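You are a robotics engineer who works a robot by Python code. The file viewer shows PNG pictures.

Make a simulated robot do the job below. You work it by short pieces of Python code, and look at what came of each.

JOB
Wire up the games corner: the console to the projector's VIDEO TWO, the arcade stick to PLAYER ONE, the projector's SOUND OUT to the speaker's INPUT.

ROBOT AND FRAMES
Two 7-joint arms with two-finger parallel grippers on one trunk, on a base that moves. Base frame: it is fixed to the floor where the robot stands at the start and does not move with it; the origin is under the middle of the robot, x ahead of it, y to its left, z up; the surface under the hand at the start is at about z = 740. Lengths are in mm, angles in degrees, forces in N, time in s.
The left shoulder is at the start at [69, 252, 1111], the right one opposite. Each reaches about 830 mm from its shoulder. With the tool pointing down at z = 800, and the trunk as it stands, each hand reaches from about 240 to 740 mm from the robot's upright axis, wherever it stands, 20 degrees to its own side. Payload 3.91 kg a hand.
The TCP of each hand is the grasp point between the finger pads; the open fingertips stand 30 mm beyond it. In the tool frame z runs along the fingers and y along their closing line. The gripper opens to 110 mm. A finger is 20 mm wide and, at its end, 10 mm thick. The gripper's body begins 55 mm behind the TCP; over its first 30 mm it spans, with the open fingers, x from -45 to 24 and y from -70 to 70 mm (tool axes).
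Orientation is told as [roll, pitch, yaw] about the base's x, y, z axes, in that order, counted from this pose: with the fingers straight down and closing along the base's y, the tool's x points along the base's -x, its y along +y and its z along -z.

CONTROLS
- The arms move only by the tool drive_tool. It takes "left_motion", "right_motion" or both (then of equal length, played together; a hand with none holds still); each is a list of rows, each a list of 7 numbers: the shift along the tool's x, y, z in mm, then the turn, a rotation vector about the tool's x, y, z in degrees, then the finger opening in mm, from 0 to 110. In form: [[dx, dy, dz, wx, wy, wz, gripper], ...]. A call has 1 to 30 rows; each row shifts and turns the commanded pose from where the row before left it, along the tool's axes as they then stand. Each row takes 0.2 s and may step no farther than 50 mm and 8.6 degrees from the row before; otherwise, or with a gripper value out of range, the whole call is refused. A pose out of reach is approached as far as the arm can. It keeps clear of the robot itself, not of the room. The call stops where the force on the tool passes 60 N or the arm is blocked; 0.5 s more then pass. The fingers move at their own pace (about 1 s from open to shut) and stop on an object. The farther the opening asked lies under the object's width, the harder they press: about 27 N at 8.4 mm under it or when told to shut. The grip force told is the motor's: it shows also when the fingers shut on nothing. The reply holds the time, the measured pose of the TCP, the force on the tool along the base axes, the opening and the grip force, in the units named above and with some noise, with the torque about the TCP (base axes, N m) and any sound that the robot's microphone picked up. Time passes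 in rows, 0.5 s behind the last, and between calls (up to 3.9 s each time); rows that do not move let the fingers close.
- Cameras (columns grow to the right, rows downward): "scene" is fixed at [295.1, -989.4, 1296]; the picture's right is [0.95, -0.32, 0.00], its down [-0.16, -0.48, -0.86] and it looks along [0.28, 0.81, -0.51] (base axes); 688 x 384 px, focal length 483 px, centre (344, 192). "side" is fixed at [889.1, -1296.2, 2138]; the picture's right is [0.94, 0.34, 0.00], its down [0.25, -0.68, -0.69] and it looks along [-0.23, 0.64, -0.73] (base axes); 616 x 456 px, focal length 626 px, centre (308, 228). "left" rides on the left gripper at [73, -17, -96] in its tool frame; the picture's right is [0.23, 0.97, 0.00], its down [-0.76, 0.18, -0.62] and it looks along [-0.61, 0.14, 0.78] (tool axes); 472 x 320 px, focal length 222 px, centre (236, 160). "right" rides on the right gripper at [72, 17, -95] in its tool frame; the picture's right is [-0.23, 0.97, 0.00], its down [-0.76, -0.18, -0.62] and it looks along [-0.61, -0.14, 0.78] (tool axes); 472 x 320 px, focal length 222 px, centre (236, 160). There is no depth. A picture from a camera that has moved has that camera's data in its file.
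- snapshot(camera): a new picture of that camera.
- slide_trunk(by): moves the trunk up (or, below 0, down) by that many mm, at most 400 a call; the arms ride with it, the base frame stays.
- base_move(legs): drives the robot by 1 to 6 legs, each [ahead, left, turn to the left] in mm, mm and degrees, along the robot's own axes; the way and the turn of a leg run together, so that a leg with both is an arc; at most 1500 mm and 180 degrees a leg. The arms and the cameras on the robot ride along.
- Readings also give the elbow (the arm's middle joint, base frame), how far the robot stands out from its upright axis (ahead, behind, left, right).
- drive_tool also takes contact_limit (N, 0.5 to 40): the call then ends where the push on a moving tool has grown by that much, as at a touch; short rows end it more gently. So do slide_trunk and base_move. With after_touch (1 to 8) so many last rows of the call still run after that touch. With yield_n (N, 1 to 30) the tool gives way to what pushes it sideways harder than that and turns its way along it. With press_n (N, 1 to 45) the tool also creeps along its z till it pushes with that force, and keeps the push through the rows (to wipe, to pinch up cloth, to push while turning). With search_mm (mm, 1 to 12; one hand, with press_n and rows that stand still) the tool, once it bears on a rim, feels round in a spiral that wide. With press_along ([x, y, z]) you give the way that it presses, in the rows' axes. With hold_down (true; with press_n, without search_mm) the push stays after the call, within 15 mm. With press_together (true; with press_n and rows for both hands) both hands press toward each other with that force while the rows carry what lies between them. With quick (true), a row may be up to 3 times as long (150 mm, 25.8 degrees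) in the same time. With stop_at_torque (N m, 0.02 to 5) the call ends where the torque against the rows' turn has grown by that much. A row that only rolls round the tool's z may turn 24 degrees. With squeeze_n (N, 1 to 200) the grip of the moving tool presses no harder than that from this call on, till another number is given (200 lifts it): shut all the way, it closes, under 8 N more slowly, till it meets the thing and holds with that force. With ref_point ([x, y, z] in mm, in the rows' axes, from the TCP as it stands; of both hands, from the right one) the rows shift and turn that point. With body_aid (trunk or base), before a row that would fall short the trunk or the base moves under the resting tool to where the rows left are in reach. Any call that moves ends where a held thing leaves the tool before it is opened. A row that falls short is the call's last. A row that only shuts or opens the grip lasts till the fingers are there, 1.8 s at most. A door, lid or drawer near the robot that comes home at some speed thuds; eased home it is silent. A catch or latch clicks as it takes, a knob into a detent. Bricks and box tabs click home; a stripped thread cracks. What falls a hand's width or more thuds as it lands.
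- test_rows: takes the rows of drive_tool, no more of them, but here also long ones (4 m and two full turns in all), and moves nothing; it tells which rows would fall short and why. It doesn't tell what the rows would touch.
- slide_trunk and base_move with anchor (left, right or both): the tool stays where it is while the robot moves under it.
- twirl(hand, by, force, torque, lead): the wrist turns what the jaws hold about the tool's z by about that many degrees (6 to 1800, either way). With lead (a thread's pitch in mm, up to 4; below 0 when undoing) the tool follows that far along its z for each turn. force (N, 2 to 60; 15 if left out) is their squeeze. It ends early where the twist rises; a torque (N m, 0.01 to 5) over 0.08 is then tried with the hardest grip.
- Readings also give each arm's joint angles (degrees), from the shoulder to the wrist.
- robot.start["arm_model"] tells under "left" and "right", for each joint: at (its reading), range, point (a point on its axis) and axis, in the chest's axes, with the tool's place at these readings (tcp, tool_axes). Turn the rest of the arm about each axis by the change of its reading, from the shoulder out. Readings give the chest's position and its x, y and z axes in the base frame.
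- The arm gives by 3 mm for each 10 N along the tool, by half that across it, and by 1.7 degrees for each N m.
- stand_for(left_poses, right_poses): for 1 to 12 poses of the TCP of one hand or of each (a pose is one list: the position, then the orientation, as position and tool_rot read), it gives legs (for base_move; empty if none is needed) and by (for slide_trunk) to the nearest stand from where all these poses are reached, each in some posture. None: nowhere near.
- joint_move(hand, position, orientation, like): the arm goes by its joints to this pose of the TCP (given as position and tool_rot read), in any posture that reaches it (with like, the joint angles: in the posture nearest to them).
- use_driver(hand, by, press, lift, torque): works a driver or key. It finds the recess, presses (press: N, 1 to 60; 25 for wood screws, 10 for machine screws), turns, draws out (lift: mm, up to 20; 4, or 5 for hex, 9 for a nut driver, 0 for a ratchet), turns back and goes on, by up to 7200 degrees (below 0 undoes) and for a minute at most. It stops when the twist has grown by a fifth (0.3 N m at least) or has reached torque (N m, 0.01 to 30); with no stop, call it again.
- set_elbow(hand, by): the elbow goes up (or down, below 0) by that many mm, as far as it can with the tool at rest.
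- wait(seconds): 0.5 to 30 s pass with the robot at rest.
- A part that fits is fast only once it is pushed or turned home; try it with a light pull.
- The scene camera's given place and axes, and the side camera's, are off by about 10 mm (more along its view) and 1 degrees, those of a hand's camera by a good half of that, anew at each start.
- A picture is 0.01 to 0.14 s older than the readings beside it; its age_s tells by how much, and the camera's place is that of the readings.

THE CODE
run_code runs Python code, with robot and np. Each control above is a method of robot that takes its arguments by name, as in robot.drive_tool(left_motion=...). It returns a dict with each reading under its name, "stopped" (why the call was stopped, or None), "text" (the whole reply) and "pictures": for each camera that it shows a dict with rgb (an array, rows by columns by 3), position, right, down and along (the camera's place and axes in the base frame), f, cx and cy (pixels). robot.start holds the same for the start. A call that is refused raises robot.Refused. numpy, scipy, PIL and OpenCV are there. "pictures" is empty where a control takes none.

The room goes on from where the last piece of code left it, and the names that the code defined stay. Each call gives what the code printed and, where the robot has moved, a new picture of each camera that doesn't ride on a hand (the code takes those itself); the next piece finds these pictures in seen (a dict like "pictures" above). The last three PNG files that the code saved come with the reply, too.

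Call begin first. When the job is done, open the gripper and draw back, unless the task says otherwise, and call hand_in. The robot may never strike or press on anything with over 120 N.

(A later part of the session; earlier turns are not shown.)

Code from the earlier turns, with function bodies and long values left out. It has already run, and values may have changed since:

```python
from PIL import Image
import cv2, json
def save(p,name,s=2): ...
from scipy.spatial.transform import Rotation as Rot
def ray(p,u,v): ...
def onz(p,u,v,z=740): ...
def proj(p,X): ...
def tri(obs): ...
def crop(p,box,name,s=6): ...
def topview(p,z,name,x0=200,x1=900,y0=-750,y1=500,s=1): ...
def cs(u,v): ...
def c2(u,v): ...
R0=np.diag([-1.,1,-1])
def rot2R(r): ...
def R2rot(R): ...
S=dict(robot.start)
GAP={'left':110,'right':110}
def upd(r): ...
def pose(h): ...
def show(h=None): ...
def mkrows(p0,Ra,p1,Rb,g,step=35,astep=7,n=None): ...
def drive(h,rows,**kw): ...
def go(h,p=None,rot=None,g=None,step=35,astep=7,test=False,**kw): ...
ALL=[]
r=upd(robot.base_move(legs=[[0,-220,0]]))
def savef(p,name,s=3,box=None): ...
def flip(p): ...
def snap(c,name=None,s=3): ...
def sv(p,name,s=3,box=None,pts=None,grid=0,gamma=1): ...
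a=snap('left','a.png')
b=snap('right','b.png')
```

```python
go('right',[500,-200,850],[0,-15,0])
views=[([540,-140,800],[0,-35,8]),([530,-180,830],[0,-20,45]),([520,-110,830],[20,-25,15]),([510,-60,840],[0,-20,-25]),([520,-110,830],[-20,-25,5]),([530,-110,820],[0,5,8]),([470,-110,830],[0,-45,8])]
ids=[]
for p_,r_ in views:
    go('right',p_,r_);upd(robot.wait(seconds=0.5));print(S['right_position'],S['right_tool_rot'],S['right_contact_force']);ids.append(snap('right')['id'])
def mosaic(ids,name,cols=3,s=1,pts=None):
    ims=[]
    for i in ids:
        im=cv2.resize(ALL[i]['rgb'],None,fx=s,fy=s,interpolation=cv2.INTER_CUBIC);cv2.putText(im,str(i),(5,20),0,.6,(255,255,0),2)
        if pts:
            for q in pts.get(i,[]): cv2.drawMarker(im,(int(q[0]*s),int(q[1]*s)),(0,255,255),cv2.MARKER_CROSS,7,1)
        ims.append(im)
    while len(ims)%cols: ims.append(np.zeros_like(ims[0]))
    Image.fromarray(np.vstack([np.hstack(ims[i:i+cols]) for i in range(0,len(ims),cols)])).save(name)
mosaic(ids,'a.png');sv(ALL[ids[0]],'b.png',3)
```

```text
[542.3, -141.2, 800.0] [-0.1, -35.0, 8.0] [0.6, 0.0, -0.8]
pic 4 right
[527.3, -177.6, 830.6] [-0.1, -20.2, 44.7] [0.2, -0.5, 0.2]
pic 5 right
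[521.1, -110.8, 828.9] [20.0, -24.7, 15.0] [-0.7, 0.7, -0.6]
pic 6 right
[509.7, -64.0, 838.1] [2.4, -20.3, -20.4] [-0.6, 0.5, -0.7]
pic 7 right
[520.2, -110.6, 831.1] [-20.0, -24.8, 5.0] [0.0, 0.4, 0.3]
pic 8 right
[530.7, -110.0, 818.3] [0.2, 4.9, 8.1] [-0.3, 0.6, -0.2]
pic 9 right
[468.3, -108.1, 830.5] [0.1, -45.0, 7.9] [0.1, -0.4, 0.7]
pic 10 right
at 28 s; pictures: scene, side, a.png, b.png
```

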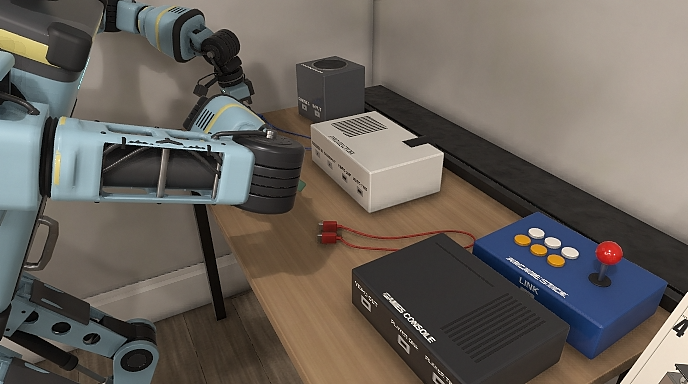

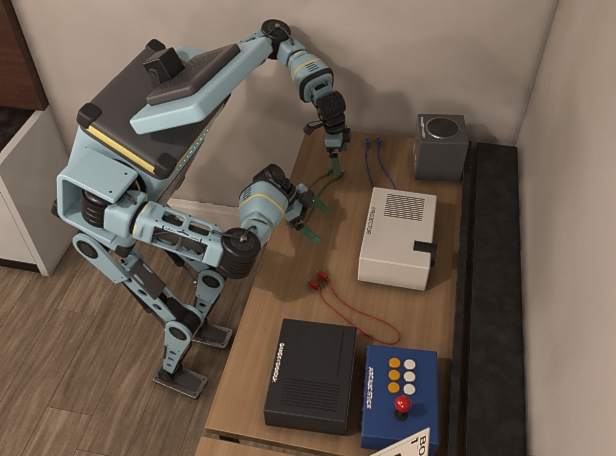

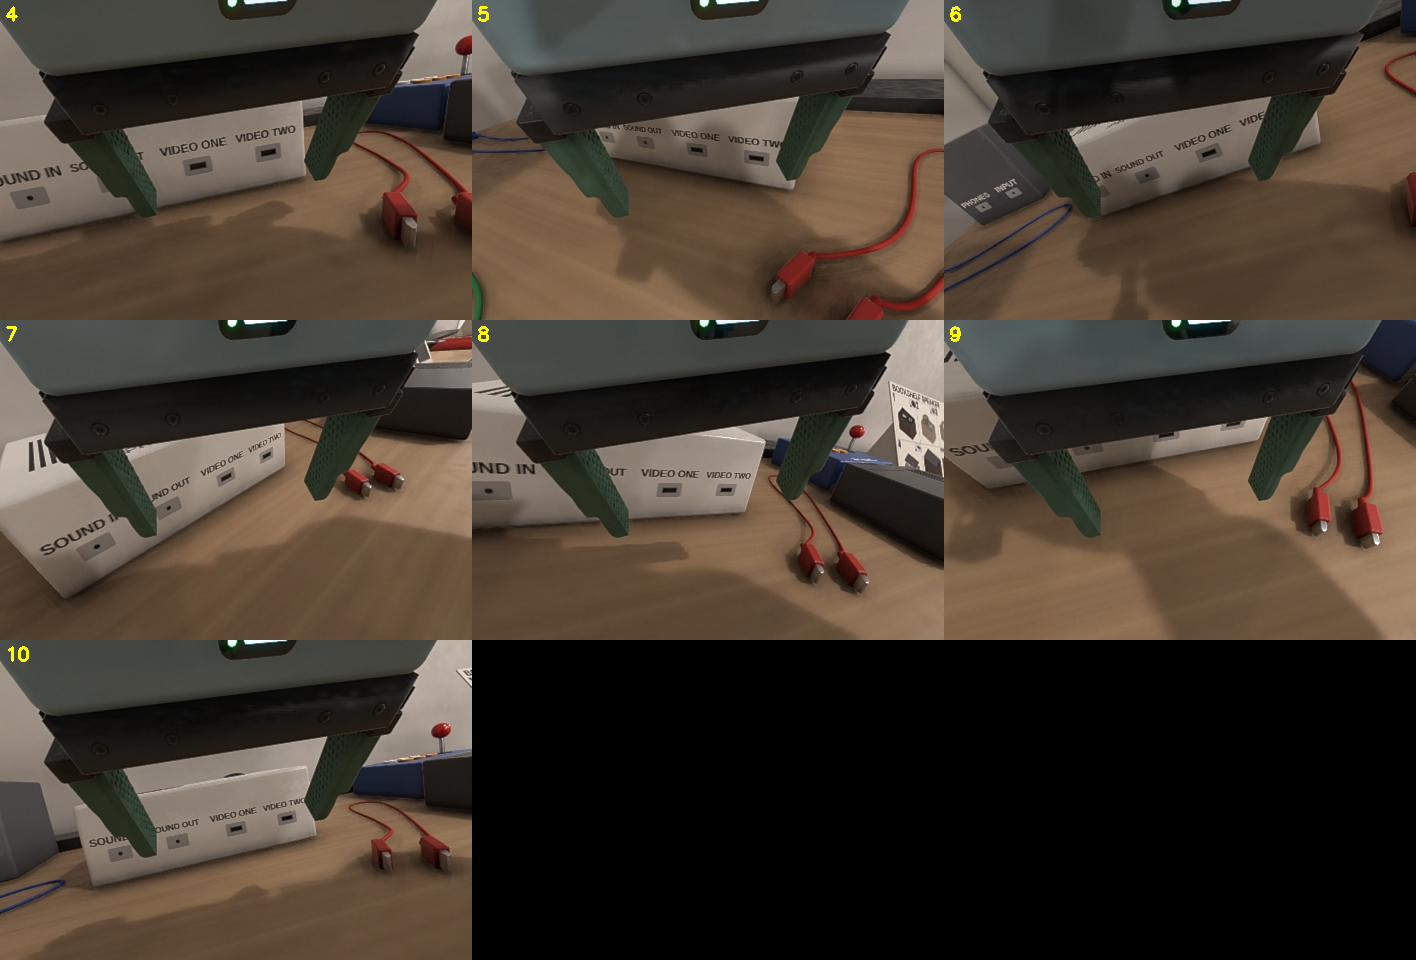

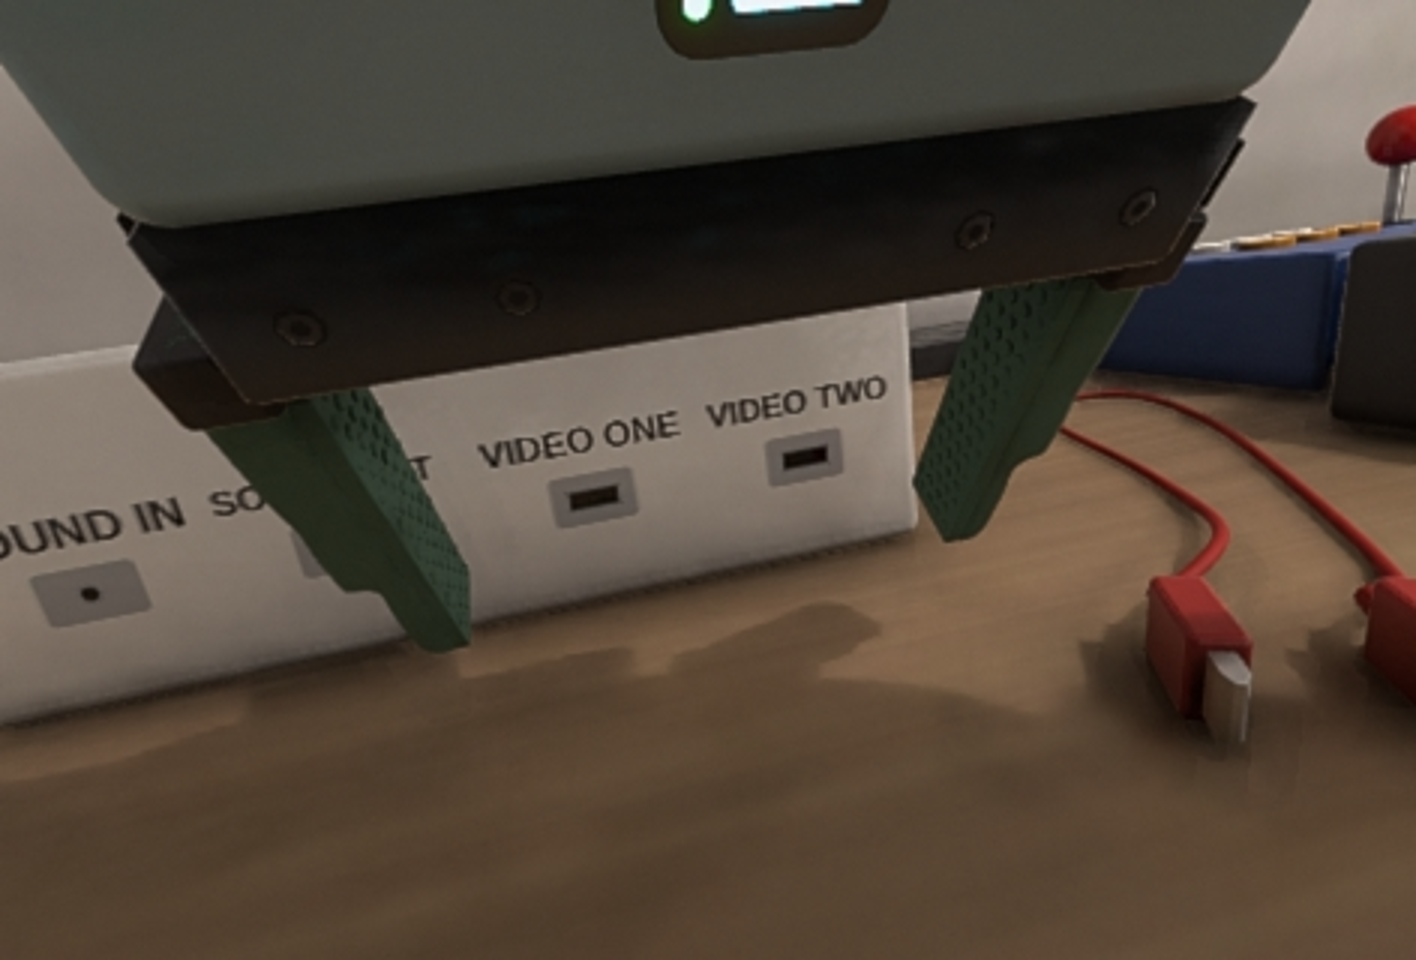

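```python
sv(ALL[4],'a.png',12,(370,180,450,260),gamma=.7);sv(ALL[4],'b.png',12,(175,130,295,185),gamma=.6)
go('right',[450,-330,880],[0,-20,8])
views=[([520,60,830],[0,-25,8]),([510,130,830],[0,-30,-30]),([500,0,830],[20,-25,15]),([500,20,840],[0,-20,35]),([500,0,830],[-20,-25,5]),([510,-50,830],[0,-5,8]),([460,-30,830],[0,-45,8]),([540,-90,800],[0,-35,8]),([560,250,820],[0,-30,0])]
ids=[]
for p_,r_ in views:
    if p_[1]==250: go('left',[480,100,850],[0,-30,8])
    go('left',p_,r_);upd(robot.wait(seconds=0.5));print(S['left_position'],S['left_tool_rot'],S['left_contact_force'],S['left_elbow']);ids.append(snap('left')['id'])
mosaic(ids,'c.png')
```

```text
[519.7, 60.9, 830.8] [0.0, -25.0, 8.2] [1.1, -0.3, -0.1] [274.6, 292.6, 1085.5]
pic 11 left
[510.6, 131.2, 828.6] [0.0, -30.0, -30.1] [-0.4, 0.1, -0.2] [186.5, 337.5, 1095.5]
pic 12 left
[499.6, -1.2, 829.0] [20.5, -25.0, 14.7] [0.6, -0.4, 0.3] [355.3, 197.9, 1074.6]
pic 13 left
[499.5, 20.0, 839.6] [-0.3, -20.0, 35.0] [-0.4, -0.2, -0.2] [310.5, 252.8, 1073.9]
pic 14 left
[501.6, 0.1, 830.8] [-20.0, -25.2, 5.3] [0.0, -0.2, 0.0] [251.5, 304.1, 1071.1]
pic 15 left
[509.1, -49.3, 828.8] [-0.2, -4.8, 7.6] [-0.5, -0.2, 0.2] [345.9, 213.1, 1076.9]
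pic 16 left
[460.9, -31.6, 830.5] [0.2, -44.7, 8.2] [-0.7, -0.3, 0.1] [317.4, 242.6, 1060.6]
pic 17 left
[540.7, -89.4, 802.3] [0.2, -35.2, 7.9] [0.4, -0.2, -0.4] [358.4, 182.3, 1053.1]
pic 18 left
[558.9, 249.6, 817.4] [0.1, -29.9, 0.6] [-0.7, 0.0, 0.1] [190.6, 339.3, 1096.6]
pic 19 left
at 50 s; pictures: scene, side, a.png, b.png, c.png
```

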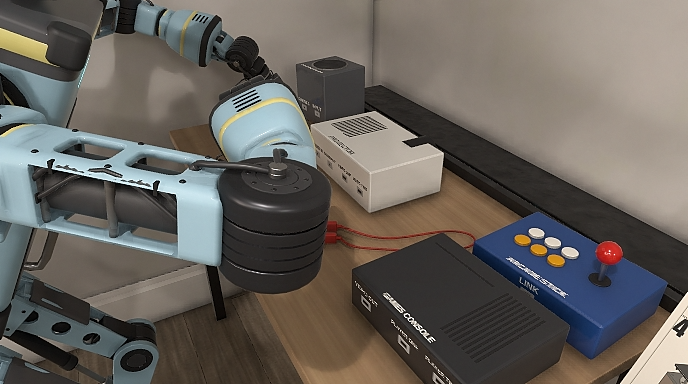

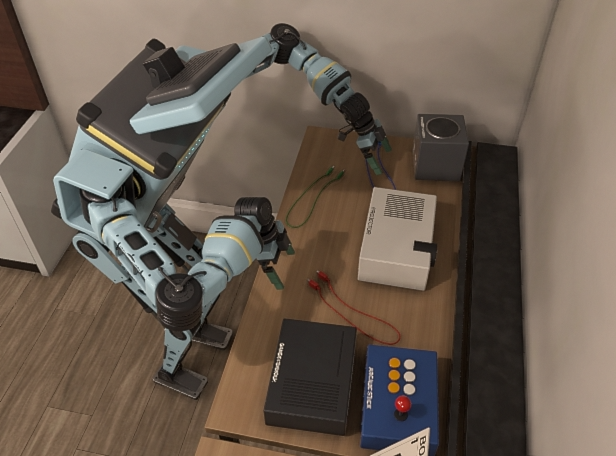

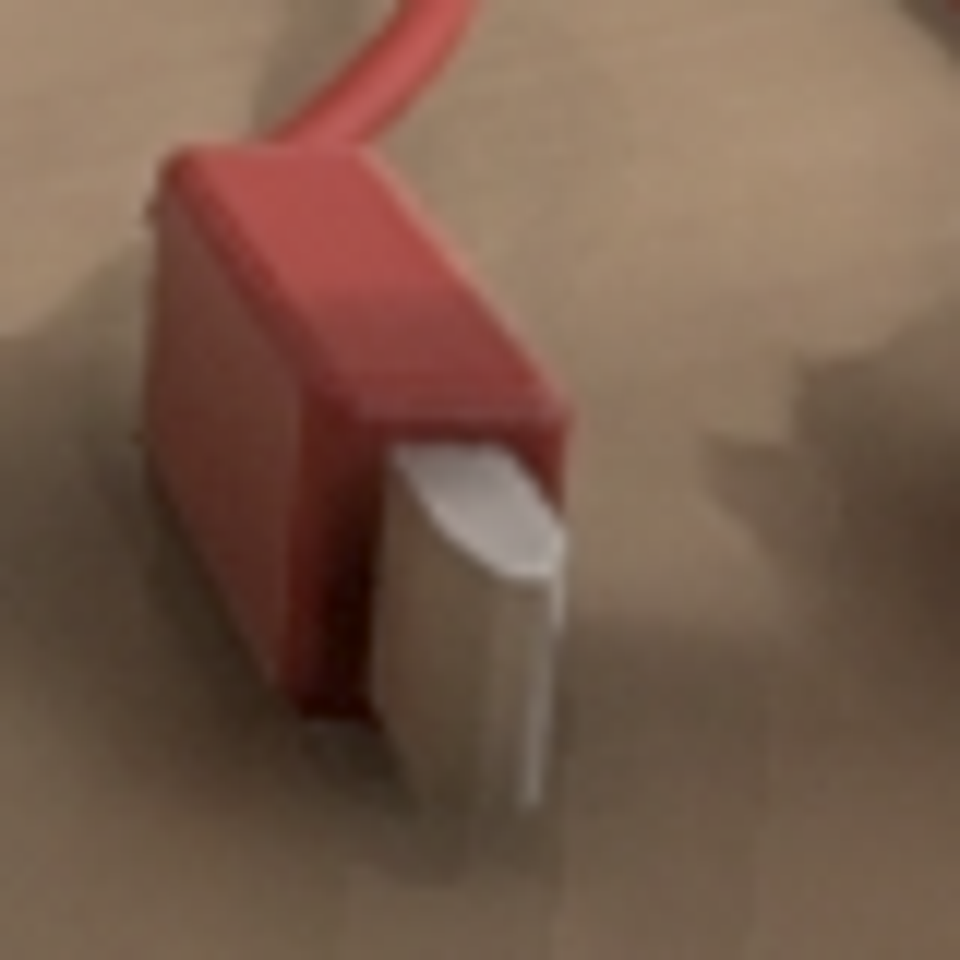

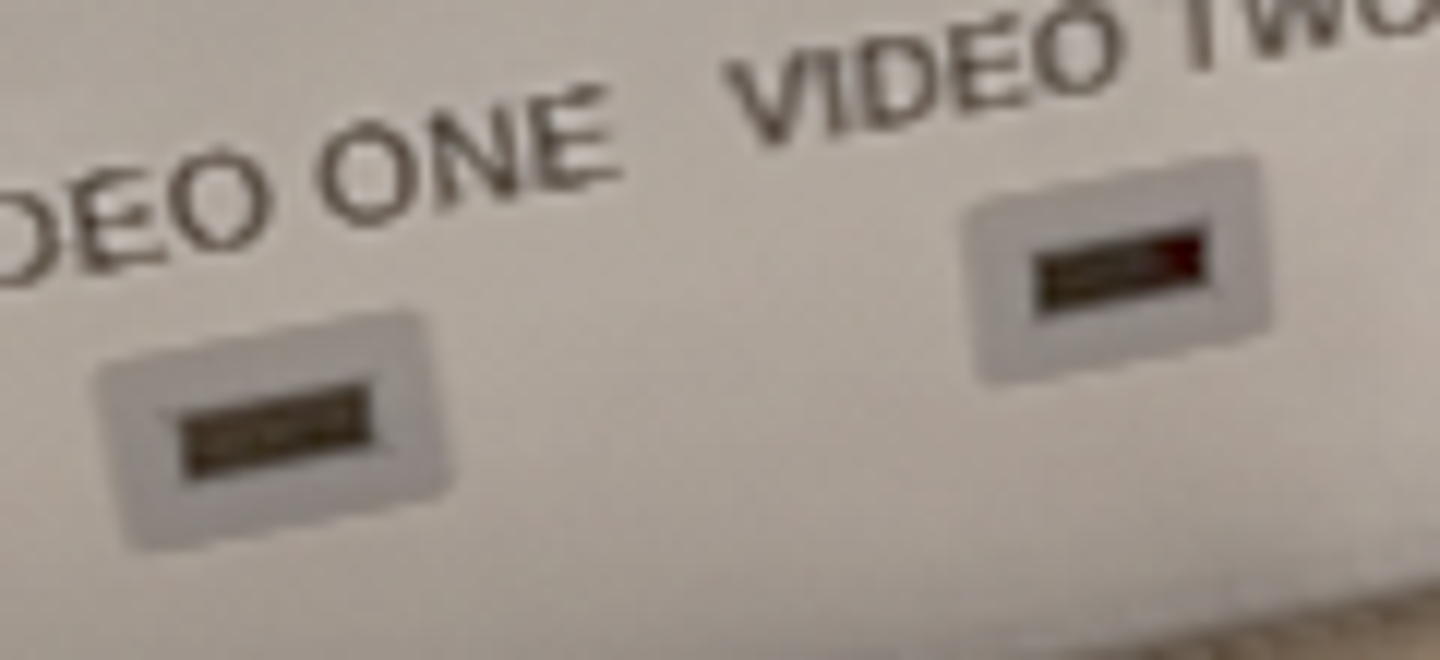

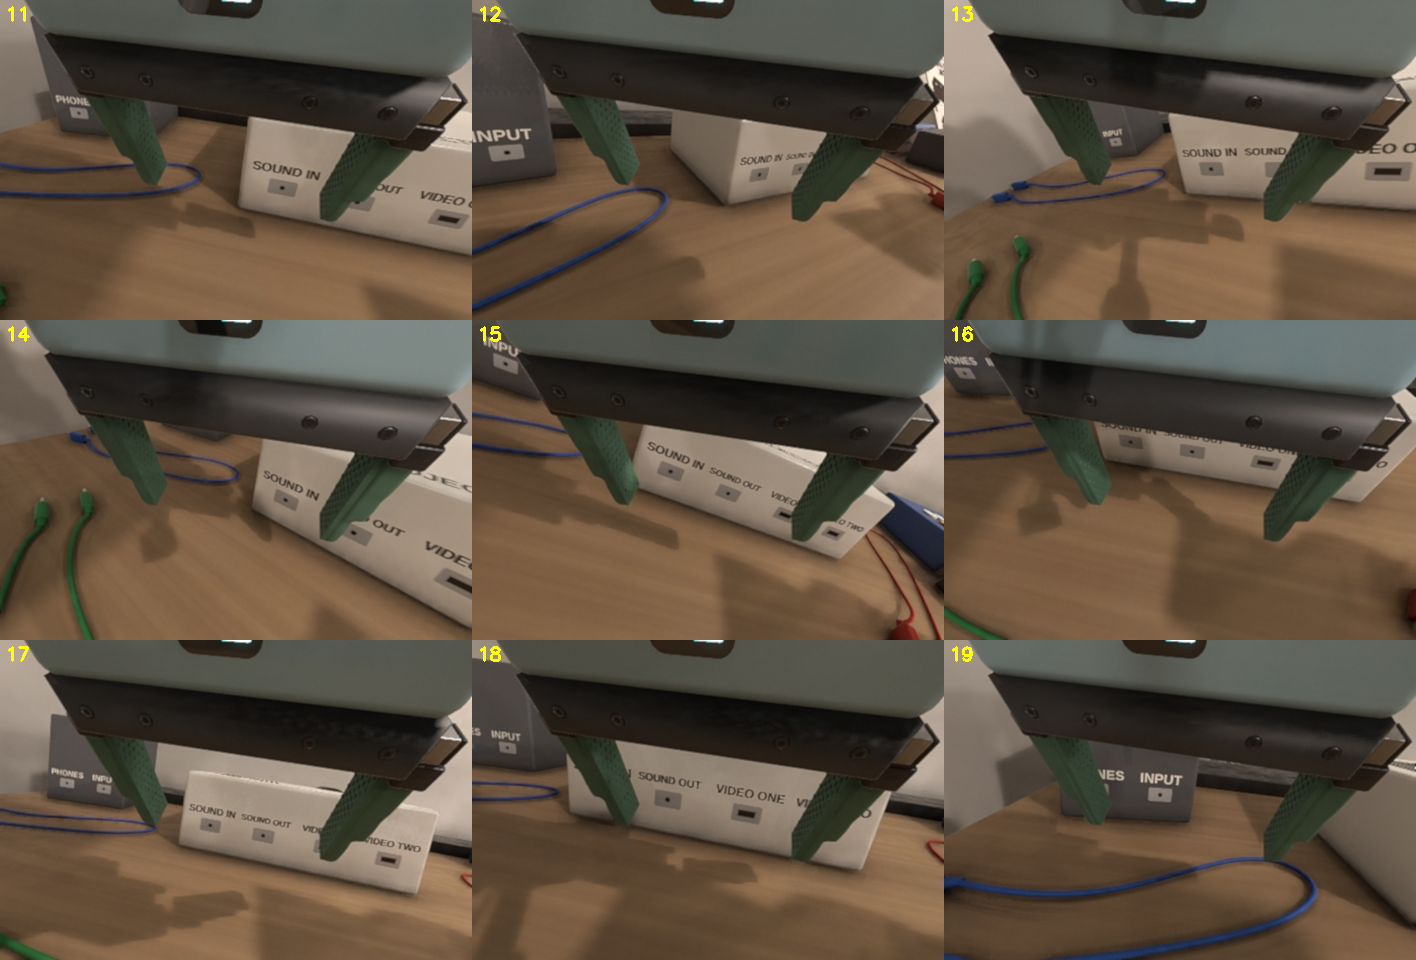

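```python
from scipy.optimize import least_squares
def dark(p,u,v,ru=4,rv=4):
    g=p['rgb'].astype(float).mean(2)
    for it in range(3):
        u0,v0=int(round(u-ru)),int(round(v-rv));w=g[v0:v0+2*rv,u0:u0+2*ru]
        bg=np.percentile(w,70);lo=w.min();th=bg-.25*(bg-lo)
        m=np.clip(th-w,0,.45*(bg-lo))
        n,lab=cv2.connectedComponents((m>0).astype(np.uint8))
        yy,xx=np.mgrid[:w.shape[0],:w.shape[1]]
        sc_=m*np.exp(-((xx+.5-ru)**2/ru**2+(yy+.5-rv)**2/rv**2)*3)
        k=lab.flat[np.argmax(sc_)];m=m*(lab==k)
        u=u0+(m*(xx+.5)).sum()/m.sum();v=v0+(m*(yy+.5)).sum()/m.sum()
    return u,v
man={4:dict(SI=(30,198),V1=(198,165.5),V2=(268.5,152.5)),5:dict(SO=(173,142),V1=(225,149),V2=(284,158)),
6:dict(SO=(203,175),V1=(265,153),PH=(39,207),IN=(69,192)),7:dict(SI=(97,226),SO=(169,187),V1=(226,157),V2=(266,135)),
8:dict(SI=(16,170),V1=(197,170),V2=(254,170)),9:dict(SO=(143,128)),10:dict(SI=(120,213),SO=(177,201),V1=(236,188),V2=(287,178)),
0:dict(PH=(25,107),IN=(67.5,111),SI=(176,168.5),SO=(236,180),V1=(308,193),V2=(381,207)),
11:dict(PH=(79,113),SI=(282,187),V1=(448,218)),12:dict(IN=(35,152),SI=(287,174)),13:dict(IN=(171,142),SI=(267,169),V1=(444,171)),
14:dict(SI=(286,179),SO=(354,213)),15:dict(IN=(33,44),SI=(198,151),SO=(256,173),V2=(361,213)),16:dict(IN=(20,52),SI=(186,122),SO=(248,131),V1=(321,143)),
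17:dict(PH=(67,143),IN=(104,148),SI=(210,185),SO=(263,195),V2=(388,220)),18:dict(IN=(35,107),SO=(195,159),V1=(274,174)),19:dict(IN=(216,154))}
man[16].pop('IN')
OBS=[]
for i,d in man.items():
    for k,(u,v) in d.items():
        big=k[0]=='V'
        uu,vv=dark(ALL[i],u,v,12 if big else 4,6 if big else 3);OBS.append((i,k,uu,vv))
def camT(p):
    R=p['tR'];return R.T@(p['position']-p['tp']),R.T@np.stack([p['right'],p['down'],p['along']],1)
for i in [4,5,6,7,11,12,13]: 
    t,Rc=camT(ALL[i]);print(i,np.round(t,2).tolist(),np.round(Rc,4).ravel().tolist())
NOM={}
for h in['left','right']:
    L=[camT(p) for p in ALL if p['cam']==h]
    NOM[h]=(np.mean([l[0] for l in L],0),Rot.from_matrix([l[1] for l in L]).mean().as_matrix())
CAL={'left':np.zeros(7),'right':np.zeros(7)}
def cal(p,c=None):
    if p['cam'] not in CAL: return p
    c=CAL[p['cam']] if c is None else c
    t,Rc=NOM[p['cam']];Rc=p['tR']@Rc@Rot.from_rotvec(np.radians(c[3:6])).as_matrix()
    q=dict(p);q['position']=p['tp']+p['tR']@(t+c[:3]);q['right'],q['down'],q['along']=Rc.T;q['f']=p['f']*(1+c[6]/100);return q
def BA(OBS,fitf=False):
    keys=sorted({o[1] for o in OBS})
    X0=[tri([(cal(ALL[i]),u,v) for i,k,u,v in OBS if k==kk])[0] for kk in keys]
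    def res(x):
        C={'left':x[:7],'right':x[7:14]};X=dict(zip(keys,x[14:].reshape(-1,3)));r=[]
        cc={i:cal(ALL[i],C[ALL[i]['cam']]) for i in {o[0] for o in OBS}}
        for i,k,u,v in OBS: r+=list(proj(cc[i],X[k])-[u,v])
        w=np.array([.1,.1,.1,.5,.5,.5,.3 if fitf else 100])
        return np.r_[r,x[:7]*w,x[7:14]*w]
    s=least_squares(res,np.r_[CAL['left'],CAL['right'],np.ravel(X0)],loss='soft_l1',f_scale=.7)
    r=res(s.x)[:-14].reshape(-1,2)
    return s.x[:7],s.x[7:14],dict(zip(keys,s.x[14:].reshape(-1,3))),r
np.set_printoptions(precision=2,suppress=True,linewidth=150)
for ff in (True,False):
    cl,cr,PT,r=BA(OBS,ff);print(cl,cr,'rms',np.sqrt((r**2).mean()));print(PT)
for o,e in zip(OBS,r): print(o[0],o[1],e,end=' | ')
```

```text
4 [72.8, 17.07, -93.61] [0.2284, 0.7617, -0.6064, -0.9736, 0.1791, -0.1416, 0.0007, 0.6227, 0.7825]
5 [72.3, 16.43, -93.33] [0.2279, 0.762, -0.6062, -0.9737, 0.1798, -0.1401, 0.0022, 0.6222, 0.783]
6 [71.52, 16.03, -95.0] [0.2253, 0.7636, -0.6051, -0.9743, 0.175, -0.1417, -0.0023, 0.6215, 0.7834]
7 [72.05, 15.74, -94.64] [0.2271, 0.7623, -0.6061, -0.9739, 0.1769, -0.1423, -0.0012, 0.6226, 0.7827]
11 [71.7, -19.42, -94.78] [-0.2285, 0.7625, -0.6052, -0.9736, -0.1767, 0.1449, 0.0036, 0.6223, 0.7827]
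12 [69.74, -18.16, -95.8] [-0.225, 0.7615, -0.6079, -0.9743, -0.1763, 0.1399, -0.0007, 0.6237, 0.7816]
13 [71.98, -18.77, -95.74] [-0.2276, 0.7591, -0.61, -0.9738, -0.1801, 0.1391, -0.0042, 0.6256, 0.7801]
[ 6.29  5.02 -6.81  0.09  0.83  0.08 -0.47] [ 12.13   6.96 -10.14   0.85   0.38   0.4    0.08] rms 0.573772366340012
{'IN': array([668.87, 293.28, 777.17]), 'PH': array([651.73, 365.63, 775.87]), 'SI': array([590.88,  37.17, 777.34]), 'SO': array([599.83, -29.36, 777.93]), 'V1': array([ 610.55, -102.98,  778.1 ]), 'V2': array([ 620.72, -171.58,  778.26])}
[ 6.72  4.63 -7.64  0.07  0.78  0.08 -0.  ] [11.92  7.09 -9.97  0.86  0.42  0.4   0.  ] rms 0.5749659314256307
{'IN': array([669.25, 293.34, 777.06]), 'PH': array([651.85, 365.22, 775.86]), 'SI': array([590.97,  37.08, 777.37]), 'SO': array([599.86, -29.42, 778.  ]), 'V1': array([ 610.55, -103.06,  778.18]), 'V2': array([ 620.8 , -171.55,  778.3 ])}
4 SI [-0.97  1.25] | 4 V1 [-0.71  0.99] | 4 V2 [-0.94  1.06] | 5 SO [0.21 0.44] | 5 V1 [0.19 0.24] | 5 V2 [0.14 0.01] | 6 SO [-0.18 -0.03] | 6 V1 [-0.35  0.02] | 6 PH [-0.08 -0.  ] | 6 IN [-0.2  0.2] | 7 SI [-0.38 -0.33] | 7 SO [-0.24 -0.05] | 7 V1 [ 0.12 -0.04] | 7 V2 [-0.28  0.16] | 8 SI [ 0.05 -0.72] | 8 V1 [ 0.27 -0.23] | 8 V2 [ 0.02 -0.01] | 9 SO [0.49 0.34] | 10 SI [ 1.02 -0.65] | 10 SO [ 0.95 -0.89] | 10 V1 [ 1.13 -0.8 ] | 10 V2 [ 0.9 -0.7] | 0 PH [ 0.05 -0.63] | 0 IN [-0.04 -0.38] | 0 SI [-0.26 -0.26] | 0 SO [-0.31 -0.32] | 0 V1 [-0.01 -0.29] | 0 V2 [ 0.08 -0.41] | 11 PH [0.07 0.37] | 11 SI [-0.16  1.41] | 11 V1 [-1.01  1.42] | 12 IN [ 0.22 -0.14] | 12 SI [0.1  0.15] | 13 IN [ 1.06 -0.22] | 13 SI [ 0.83 -0.14] | 13 V1 [ 0.09 -0.55] | 14 SI [ 0.55 -0.79] | 14 SO [ 0.16 -1.22] | 15 IN [-0.85  0.22] | 15 SI [-0.83  0.72] | 15 SO [-0.42  0.69] | 15 V2 [0.27 0.55] | 16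 SI [1.48 0.16] | 16 SO [1.25 0.38] | 16 V1 [1.31 0.32] | 17 PH [-0.1   0.17] | 17 IN [0.2  0.05] | 17 SI [-0.35  0.21] | 17 SO [-0.33 -0.01] | 17 V2 [-0.06 -0.12] | 18 IN [0.04 0.4 ] | 18 SO [-0.89 -0.14] | 18 V1 [-0.23 -0.27] | 19 IN [-0.09 -0.15] |
at 50 s; pictures: none, as the robot has not moved
```

```python
L=[robot.snapshot(camera='left')['pictures']['left'] for i in range(6)]
print(np.array([l['position'] for l in L]));print(np.array([l['along'] for l in L])*57.3)
W=[robot.wait(seconds=.5) for i in range(6)]
print(np.array([w['left_position']+w['left_tool_rot'] for w in W]))
def cal(p,c=None):
    if p['cam'] not in CAL: return p
    c=CAL[p['cam']] if c is None else c
    t,Rc=NOM[p['cam']];Rw=Rot.from_matrix(np.stack([p['right'],p['down'],p['along']],1)).as_matrix();tR=Rw@Rc.T
    Rw=Rw@Rot.from_rotvec(np.radians(c[3:6])).as_matrix()
    q=dict(p);q['position']=p['position']+tR@c[:3];q['right'],q['down'],q['along']=Rw.T;q['f']=p['f']*(1+c[6]/100);q['tR']=tR;q['tp']=p['position']-tR@t;return q
for ff in (True,False):
    cl,cr,PT,r=BA(OBS,ff);print(cl,cr,'rms',np.sqrt((r**2).mean()));print(PT)
for o,e in zip(OBS,r): print(o[0],o[1],e,end=' | ')
print(NOM)
```

```text
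[[450.1 231.1 865.7]
 [450.1 231.1 865.7]
 [450.1 231.1 865.7]
 [450.1 231.1 865.7]
 [450.1 231.1 865.7]
 [450.1 231.1 865.7]]
[[ 52.42   8.66 -21.45]
 [ 52.42   8.66 -21.45]
 [ 52.42   8.66 -21.45]
 [ 52.42   8.66 -21.45]
 [ 52.42   8.66 -21.45]
 [ 52.42   8.66 -21.45]]
[[559.2 249.8 817.8   0.2 -29.9   0. ]
 [559.2 249.8 817.7   0.2 -29.9   0. ]
 [559.2 249.7 817.7   0.2 -29.9   0. ]
 [559.2 249.7 817.7   0.2 -29.9   0. ]
 [559.2 249.7 817.7   0.2 -29.9   0. ]
 [559.2 249.7 817.7   0.2 -29.9   0. ]]
[ 4.93  5.2  -2.34 -0.06  0.95  0.32 -2.12] [12.94  5.39 -7.85  0.6   0.23  0.78 -0.46] rms 0.47853494145150877
{'IN': array([666.35, 290.53, 776.65]), 'PH': array([647.13, 359.4 , 775.98]), 'SI': array([589.95,  36.04, 775.56]), 'SO': array([599.01, -30.08, 775.48]), 'V1': array([ 609.41, -103.87,  775.31]), 'V2': array([ 619.41, -172.38,  775.02])}
[ 7.14  3.4  -6.1  -0.17  0.68  0.36 -0.  ] [13.35  5.38 -8.31  0.59  0.23  0.77 -0.  ] rms 0.5012664329184628
{'IN': array([667.63, 291.1 , 775.92]), 'PH': array([647.42, 358.17, 775.59]), 'SI': array([590.1 ,  35.89, 775.42]), 'SO': array([599.07, -30.25, 775.37]), 'V1': array([ 609.34, -104.09,  775.26]), 'V2': array([ 619.68, -172.33,  774.84])}
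4 SI [-0.62  0.49] | 4 V1 [-0.09  0.06] | 4 V2 [-0.2   0.04] | 5 SO [-0.27 -0.31] | 5 V1 [-0.2  -0.53] | 5 V2 [-0.09 -0.83] | 6 SO [ 0.03 -0.2 ] | 6 V1 [0.18 0.04] | 6 PH [ 0.04 -0.22] | 6 IN [-0.   -0.41] | 7 SI [-0.11 -0.96] | 7 SO [-0.49 -0.29] | 7 V1 [ 0.09 -0.32] | 7 V2 [-0.54 -0.04] | 8 SI [0.13 0.2 ] | 8 V1 [0.15 0.34] | 8 V2 [-0.26  0.38] | 9 SO [ 2.08 -0.03] | 10 SI [0.68 0.58] | 10 SO [0.2  0.54] | 10 V1 [0.46 0.49] | 10 V2 [0.18 0.58] | 0 PH [-0.31  0.16] | 0 IN [-0.27 -0.2 ] | 0 SI [-0.19 -0.25] | 0 SO [-0.52 -0.28] | 0 V1 [-0.09 -0.2 ] | 0 V2 [-0.34 -0.45] | 11 PH [ 0.06 -0.15] | 11 SI [-0.41 -0.38] | 11 V1 [0.16 0.1 ] | 12 IN [-0.79  1.36] | 12 SI [0.07 0.51] | 13 IN [ 0.06 -0.76] | 13 SI [-0.1  -0.61] | 13 V1 [-0.61 -0.1 ] | 14 SI [-0.49  0.25] | 14 SO [-1.46  0.32] | 15 IN [0.09 0.04] | 15 SI [0.68 0.15] | 15 SO [0.62 0.19] | 15 V2 [1.06 0.18] | 16 SI [ 0.22 -0.54] | 16 SO [-0.43 -0.21] | 16 V1 [-0.44 -0.05] | 17 PH [0.11 0.23] | 17 IN [ 0.28 -0.04] | 17 SI [0.32 0.28] | 17 SO [0.34 0.31] | 17 V2 [1.31 0.51] | 18 IN [ 0.17 -0.33] | 18 SO [ 0.21 -0.21] | 18 V1 [1.51 0.05] | 19 IN [0.79 0.4 ] | {'left': (array([ 71.31, -17.9 , -95.96]), array([[-0.23,  0.76, -0.61],
       [-0.97, -0.18,  0.14],
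       [-0.  ,  0.62,  0.78]])), 'right': (array([ 72.14,  16.23, -94.82]), array([[ 0.23,  0.76, -0.61],
       [-0.97,  0.18, -0.14],
       [ 0.  ,  0.62,  0.78]]))}
at 53 s; pictures: scene, side
```

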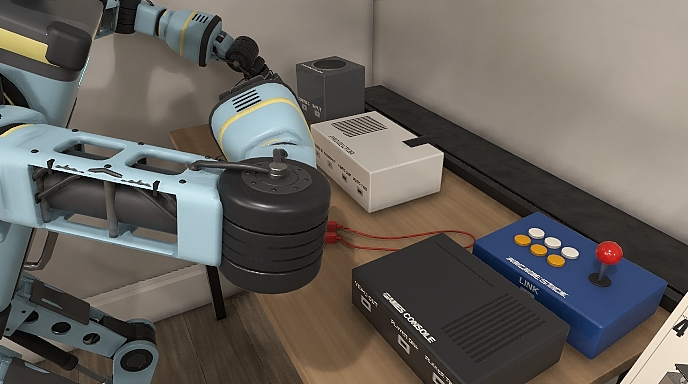

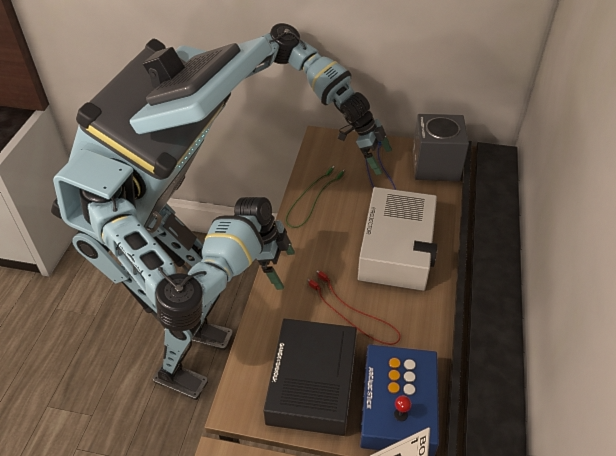

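```python
out=[]
for i in range(8):
    d=[[8,0,0],[0,8,0],[0,0,-8],[0,-8,0]][i%4]
    drive('left',[[*d,0,0,0,110]]);drive('left',[[*(-np.array(d,float)),0,0,0,110],[0,0,0,0,0,0,110]])
    p=snap('left');c=cal(p,np.zeros(7));out.append([*S['left_position'],*S['left_tool_rot'],*c['tp'],*R2rot(c['tR']),*dark(p,216,154,4,3)])
out=np.array(out);print(out);print(out.std(0))
FI={'left':[],'right':[]}
for g in [110,70,40,20,0]:
    upd(robot.drive_tool(left_motion=[[0,0,0,0,0,0,g]],right_motion=[[0,0,0,0,0,0,g]]));GAP['left']=GAP['right']=g
    upd(robot.wait(seconds=.5))
    for h in FI: FI[h].append(snap(h)['id'])
    print(S['left_finger_gap'],S['right_finger_gap'])
mosaic(FI['left']+FI['right'],'a.png',3)
```

```text
pic 20 left
pic 21 left
pic 22 left
pic 23 left
pic 24 left
pic 25 left
pic 26 left
pic 27 left
[[558.6  249.9  818.9    0.2  -29.9    0.   557.46 250.58 817.19   0.16 -29.95   0.01 215.85 154.98]
 [558.2  250.1  817.7    0.2  -29.9    0.   557.46 250.79 817.29   0.18 -29.94  -0.   216.04 155.2 ]
 [558.7  251.3  817.9    0.2  -29.9    0.   558.9  251.09 816.44   0.15 -29.92   0.13 216.51 154.86]
 [555.8  251.4  818.3    0.2  -29.9    0.   558.21 252.3  817.82   0.16 -29.91   0.07 217.05 154.76]
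 [557.5  252.   818.3    0.2  -29.9    0.   556.31 251.86 817.71   0.15 -29.91   0.05 217.7  155.02]
 [555.9  251.1  818.4    0.2  -29.9    0.   557.06 249.89 817.51   0.24 -29.94  -0.06 216.45 154.68]
 [557.   250.2  818.5    0.2  -30.     0.1  557.24 249.95 817.34   0.2  -29.91  -0.04 216.2  154.66]
 [557.   250.8  817.2    0.2  -30.     0.1  557.11 250.61 818.22   0.14 -30.02   0.04 216.7  154.79]]
[1.05 0.69 0.49 0.   0.04 0.04 0.73 0.79 0.49 0.03 0.03 0.06 0.56 0.17]
pic 28 left
pic 29 right
109.8 110.2
pic 30 left
pic 31 right
69.8 70.0
pic 32 left
pic 33 right
40.0 40.1
pic 34 left
pic 35 right
20.1 20.0
pic 36 left
pic 37 right
0.1 0.4
at 69 s; pictures: scene, side, a.png
```

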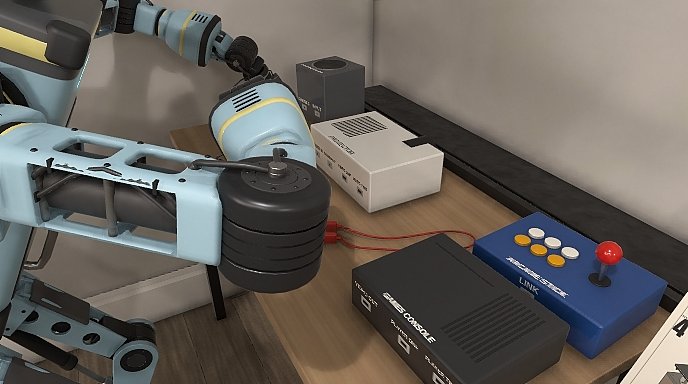

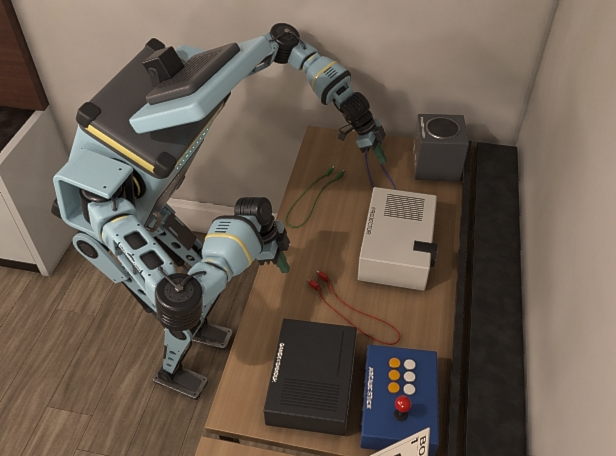

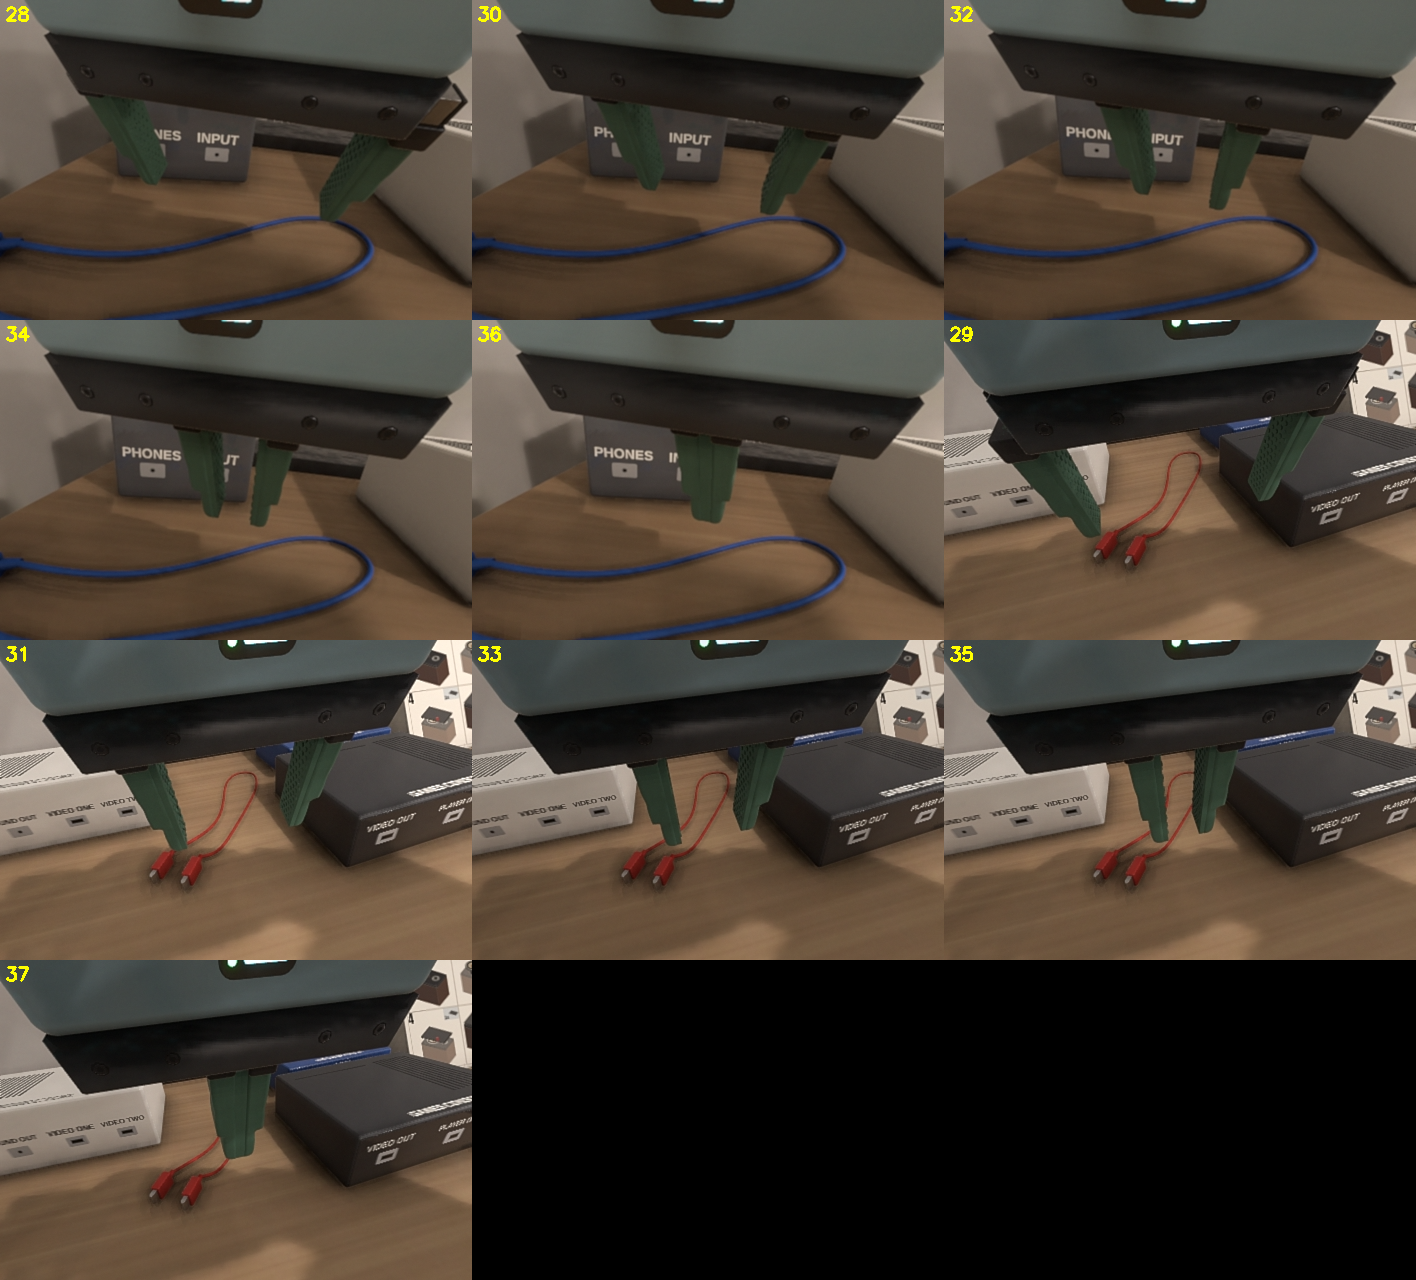

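```python
CAL={'left':np.zeros(8),'right':np.zeros(8)}
def toolpose(p):
    if 'tpm' not in p:
        t,Rc=NOM[p['cam']];Rw=Rot.from_matrix(np.stack([p['right'],p['down'],p['along']],1)).as_matrix();tR=Rw@Rc.T
        tp=p['position']-tR@t
        p['tpm']=(tp+p['tp'])/2;p['tRm']=Rot.from_matrix([tR,p['tR']]).mean().as_matrix()
    return p['tpm'],p['tRm']
def cal(p,c=None,d=None):
    if p['cam'] not in CAL: return p
    c=CAL[p['cam']] if c is None else c
    t,Rc=NOM[p['cam']];tp,tR=toolpose(p)
    if d is not None: tp=tp+d[:3];tR=Rot.from_rotvec(np.radians(d[3:])).as_matrix()@tR
    Rw=tR@Rc@Rot.from_rotvec(np.radians(c[3:6])).as_matrix()
    q=dict(p);q['position']=tp+tR@(t+c[:3]);q['right'],q['down'],q['along']=Rw.T;q['f']=p['f']*(1+c[6]/100);q['k']=c[7]/100;q['tR']=tR;q['tp']=tp;return q
def proj(p,X):
    q=np.array(X,float)-p['position']; z=q@p['along'];a=q@p['right']/z;b=q@p['down']/z;s=1+p.get('k',0)*(a*a+b*b)
    return np.stack([p['cx']+p['f']*a*s,p['cy']+p['f']*b*s],-1)
def ray(p,u,v):
    a0=(u-p['cx'])/p['f'];b0=(v-p['cy'])/p['f'];a,b=a0,b0
    for i in range(8): s=1+p.get('k',0)*(a*a+b*b);a,b=a0/s,b0/s
    d=p['along']+p['right']*a+p['down']*b
    return np.array(p['position']),d/np.linalg.norm(d)
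def BA(OBS,wf=.3,wk=.2,extra=None):
    keys=sorted({o[1] for o in OBS});ims=sorted({o[0] for o in OBS});nk=len(keys)
    X0=[tri([(cal(ALL[i]),u,v) for i,k,u,v in OBS if k==kk])[0] for kk in keys]
    def res(x):
        C={'left':x[:8],'right':x[8:16]};X=dict(zip(keys,x[16:16+3*nk].reshape(-1,3)));D=x[16+3*nk:].reshape(-1,6);r=[]
        cc={i:cal(ALL[i],C[ALL[i]['cam']],D[j]) for j,i in enumerate(ims)}
        for i,k,u,v in OBS: r+=list((proj(cc[i],X[k])-[u,v])/.2)
        w=np.array([.15,.15,.15,1.5,1.5,1.5,wf,wk])
        return np.r_[r,x[:8]*w,x[8:16]*w,(D/[.5,.5,.5,.08,.08,.08]).ravel(),extra(C) if extra else []]
    s=least_squares(res,np.r_[CAL['left'],CAL['right'],np.ravel(X0),np.zeros(6*len(ims))],loss='soft_l1',f_scale=2)
    r=res(s.x)[:2*len(OBS)].reshape(-1,2)*.2
    sd_=np.sqrt(np.diag(np.linalg.inv(s.jac.T@s.jac)))
    print('cost',s.cost,'rms',np.sqrt((r**2).mean()),'sd',sd_[:16])
    return s.x[:8],s.x[8:16],dict(zip(keys,s.x[16:16+3*nk].reshape(-1,3))),r
for wf,wk in((100,100),(.3,.2)):
    cl,cr,PT,r=BA(OBS,wf,wk);print(cl,cr);print(PT)
CAL={'left':cl,'right':cr}
def tproj(p,Xt):
    c=cal(p);return proj(c,c['tp']+np.array(Xt,float)@c['tR'].T)
def fing(p):
    g=p['gap']/2
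    return tproj(p,[[x,s*(g+t),30] for x in(-10,10) for s in(-1,1) for t in(0,10)]+[[x,s*g,0] for x in(-10,10) for s in(-1,1)])
sv(ALL[28],'a.png',6,(120,120,360,240),fing(ALL[28]),10,.6);sv(ALL[29],'b.png',6,(120,120,360,240),fing(ALL[29]),10,.6)
```

```text
cost 18.365833017455785 rms 0.046347757206689245 sd [0.74 0.77 0.73 0.12 0.13 0.11 0.01 0.01 0.81 0.91 0.76 0.13 0.15 0.12 0.01 0.01]
[ 6.44  1.97 -7.15  0.1   0.56  0.17 -0.    0.  ] [10.5   3.34 -9.51  0.47 -0.04  0.58  0.   -0.  ]
{'IN': array([667.32, 290.86, 778.07]), 'PH': array([647.09, 357.96, 778.  ]), 'SI': array([590.56,  35.23, 777.75]), 'SO': array([600.17, -31.08, 777.76]), 'V1': array([ 610.85, -104.34,  777.69]), 'V2': array([ 620.74, -172.51,  777.68])}
cost 17.476418507634882 rms 0.051358843635535764 sd [0.96 0.99 1.32 0.12 0.15 0.11 0.62 0.2  1.25 1.14 1.47 0.13 0.23 0.12 0.64 0.54]
[ 5.92  2.52 -6.2   0.1   0.6   0.16 -0.53 -0.04] [ 9.83  4.17 -8.48  0.5   0.15  0.57 -0.42 -0.59]
{'IN': array([666.83, 290.97, 778.09]), 'PH': array([646.15, 357.56, 778.2 ]), 'SI': array([590.46,  35.45, 777.59]), 'SO': array([600.11, -30.88, 777.58]), 'V1': array([ 610.73, -104.18,  777.55]), 'V2': array([ 620.47, -172.36,  777.6 ])}
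at 69 s; pictures: a.png, b.png
```

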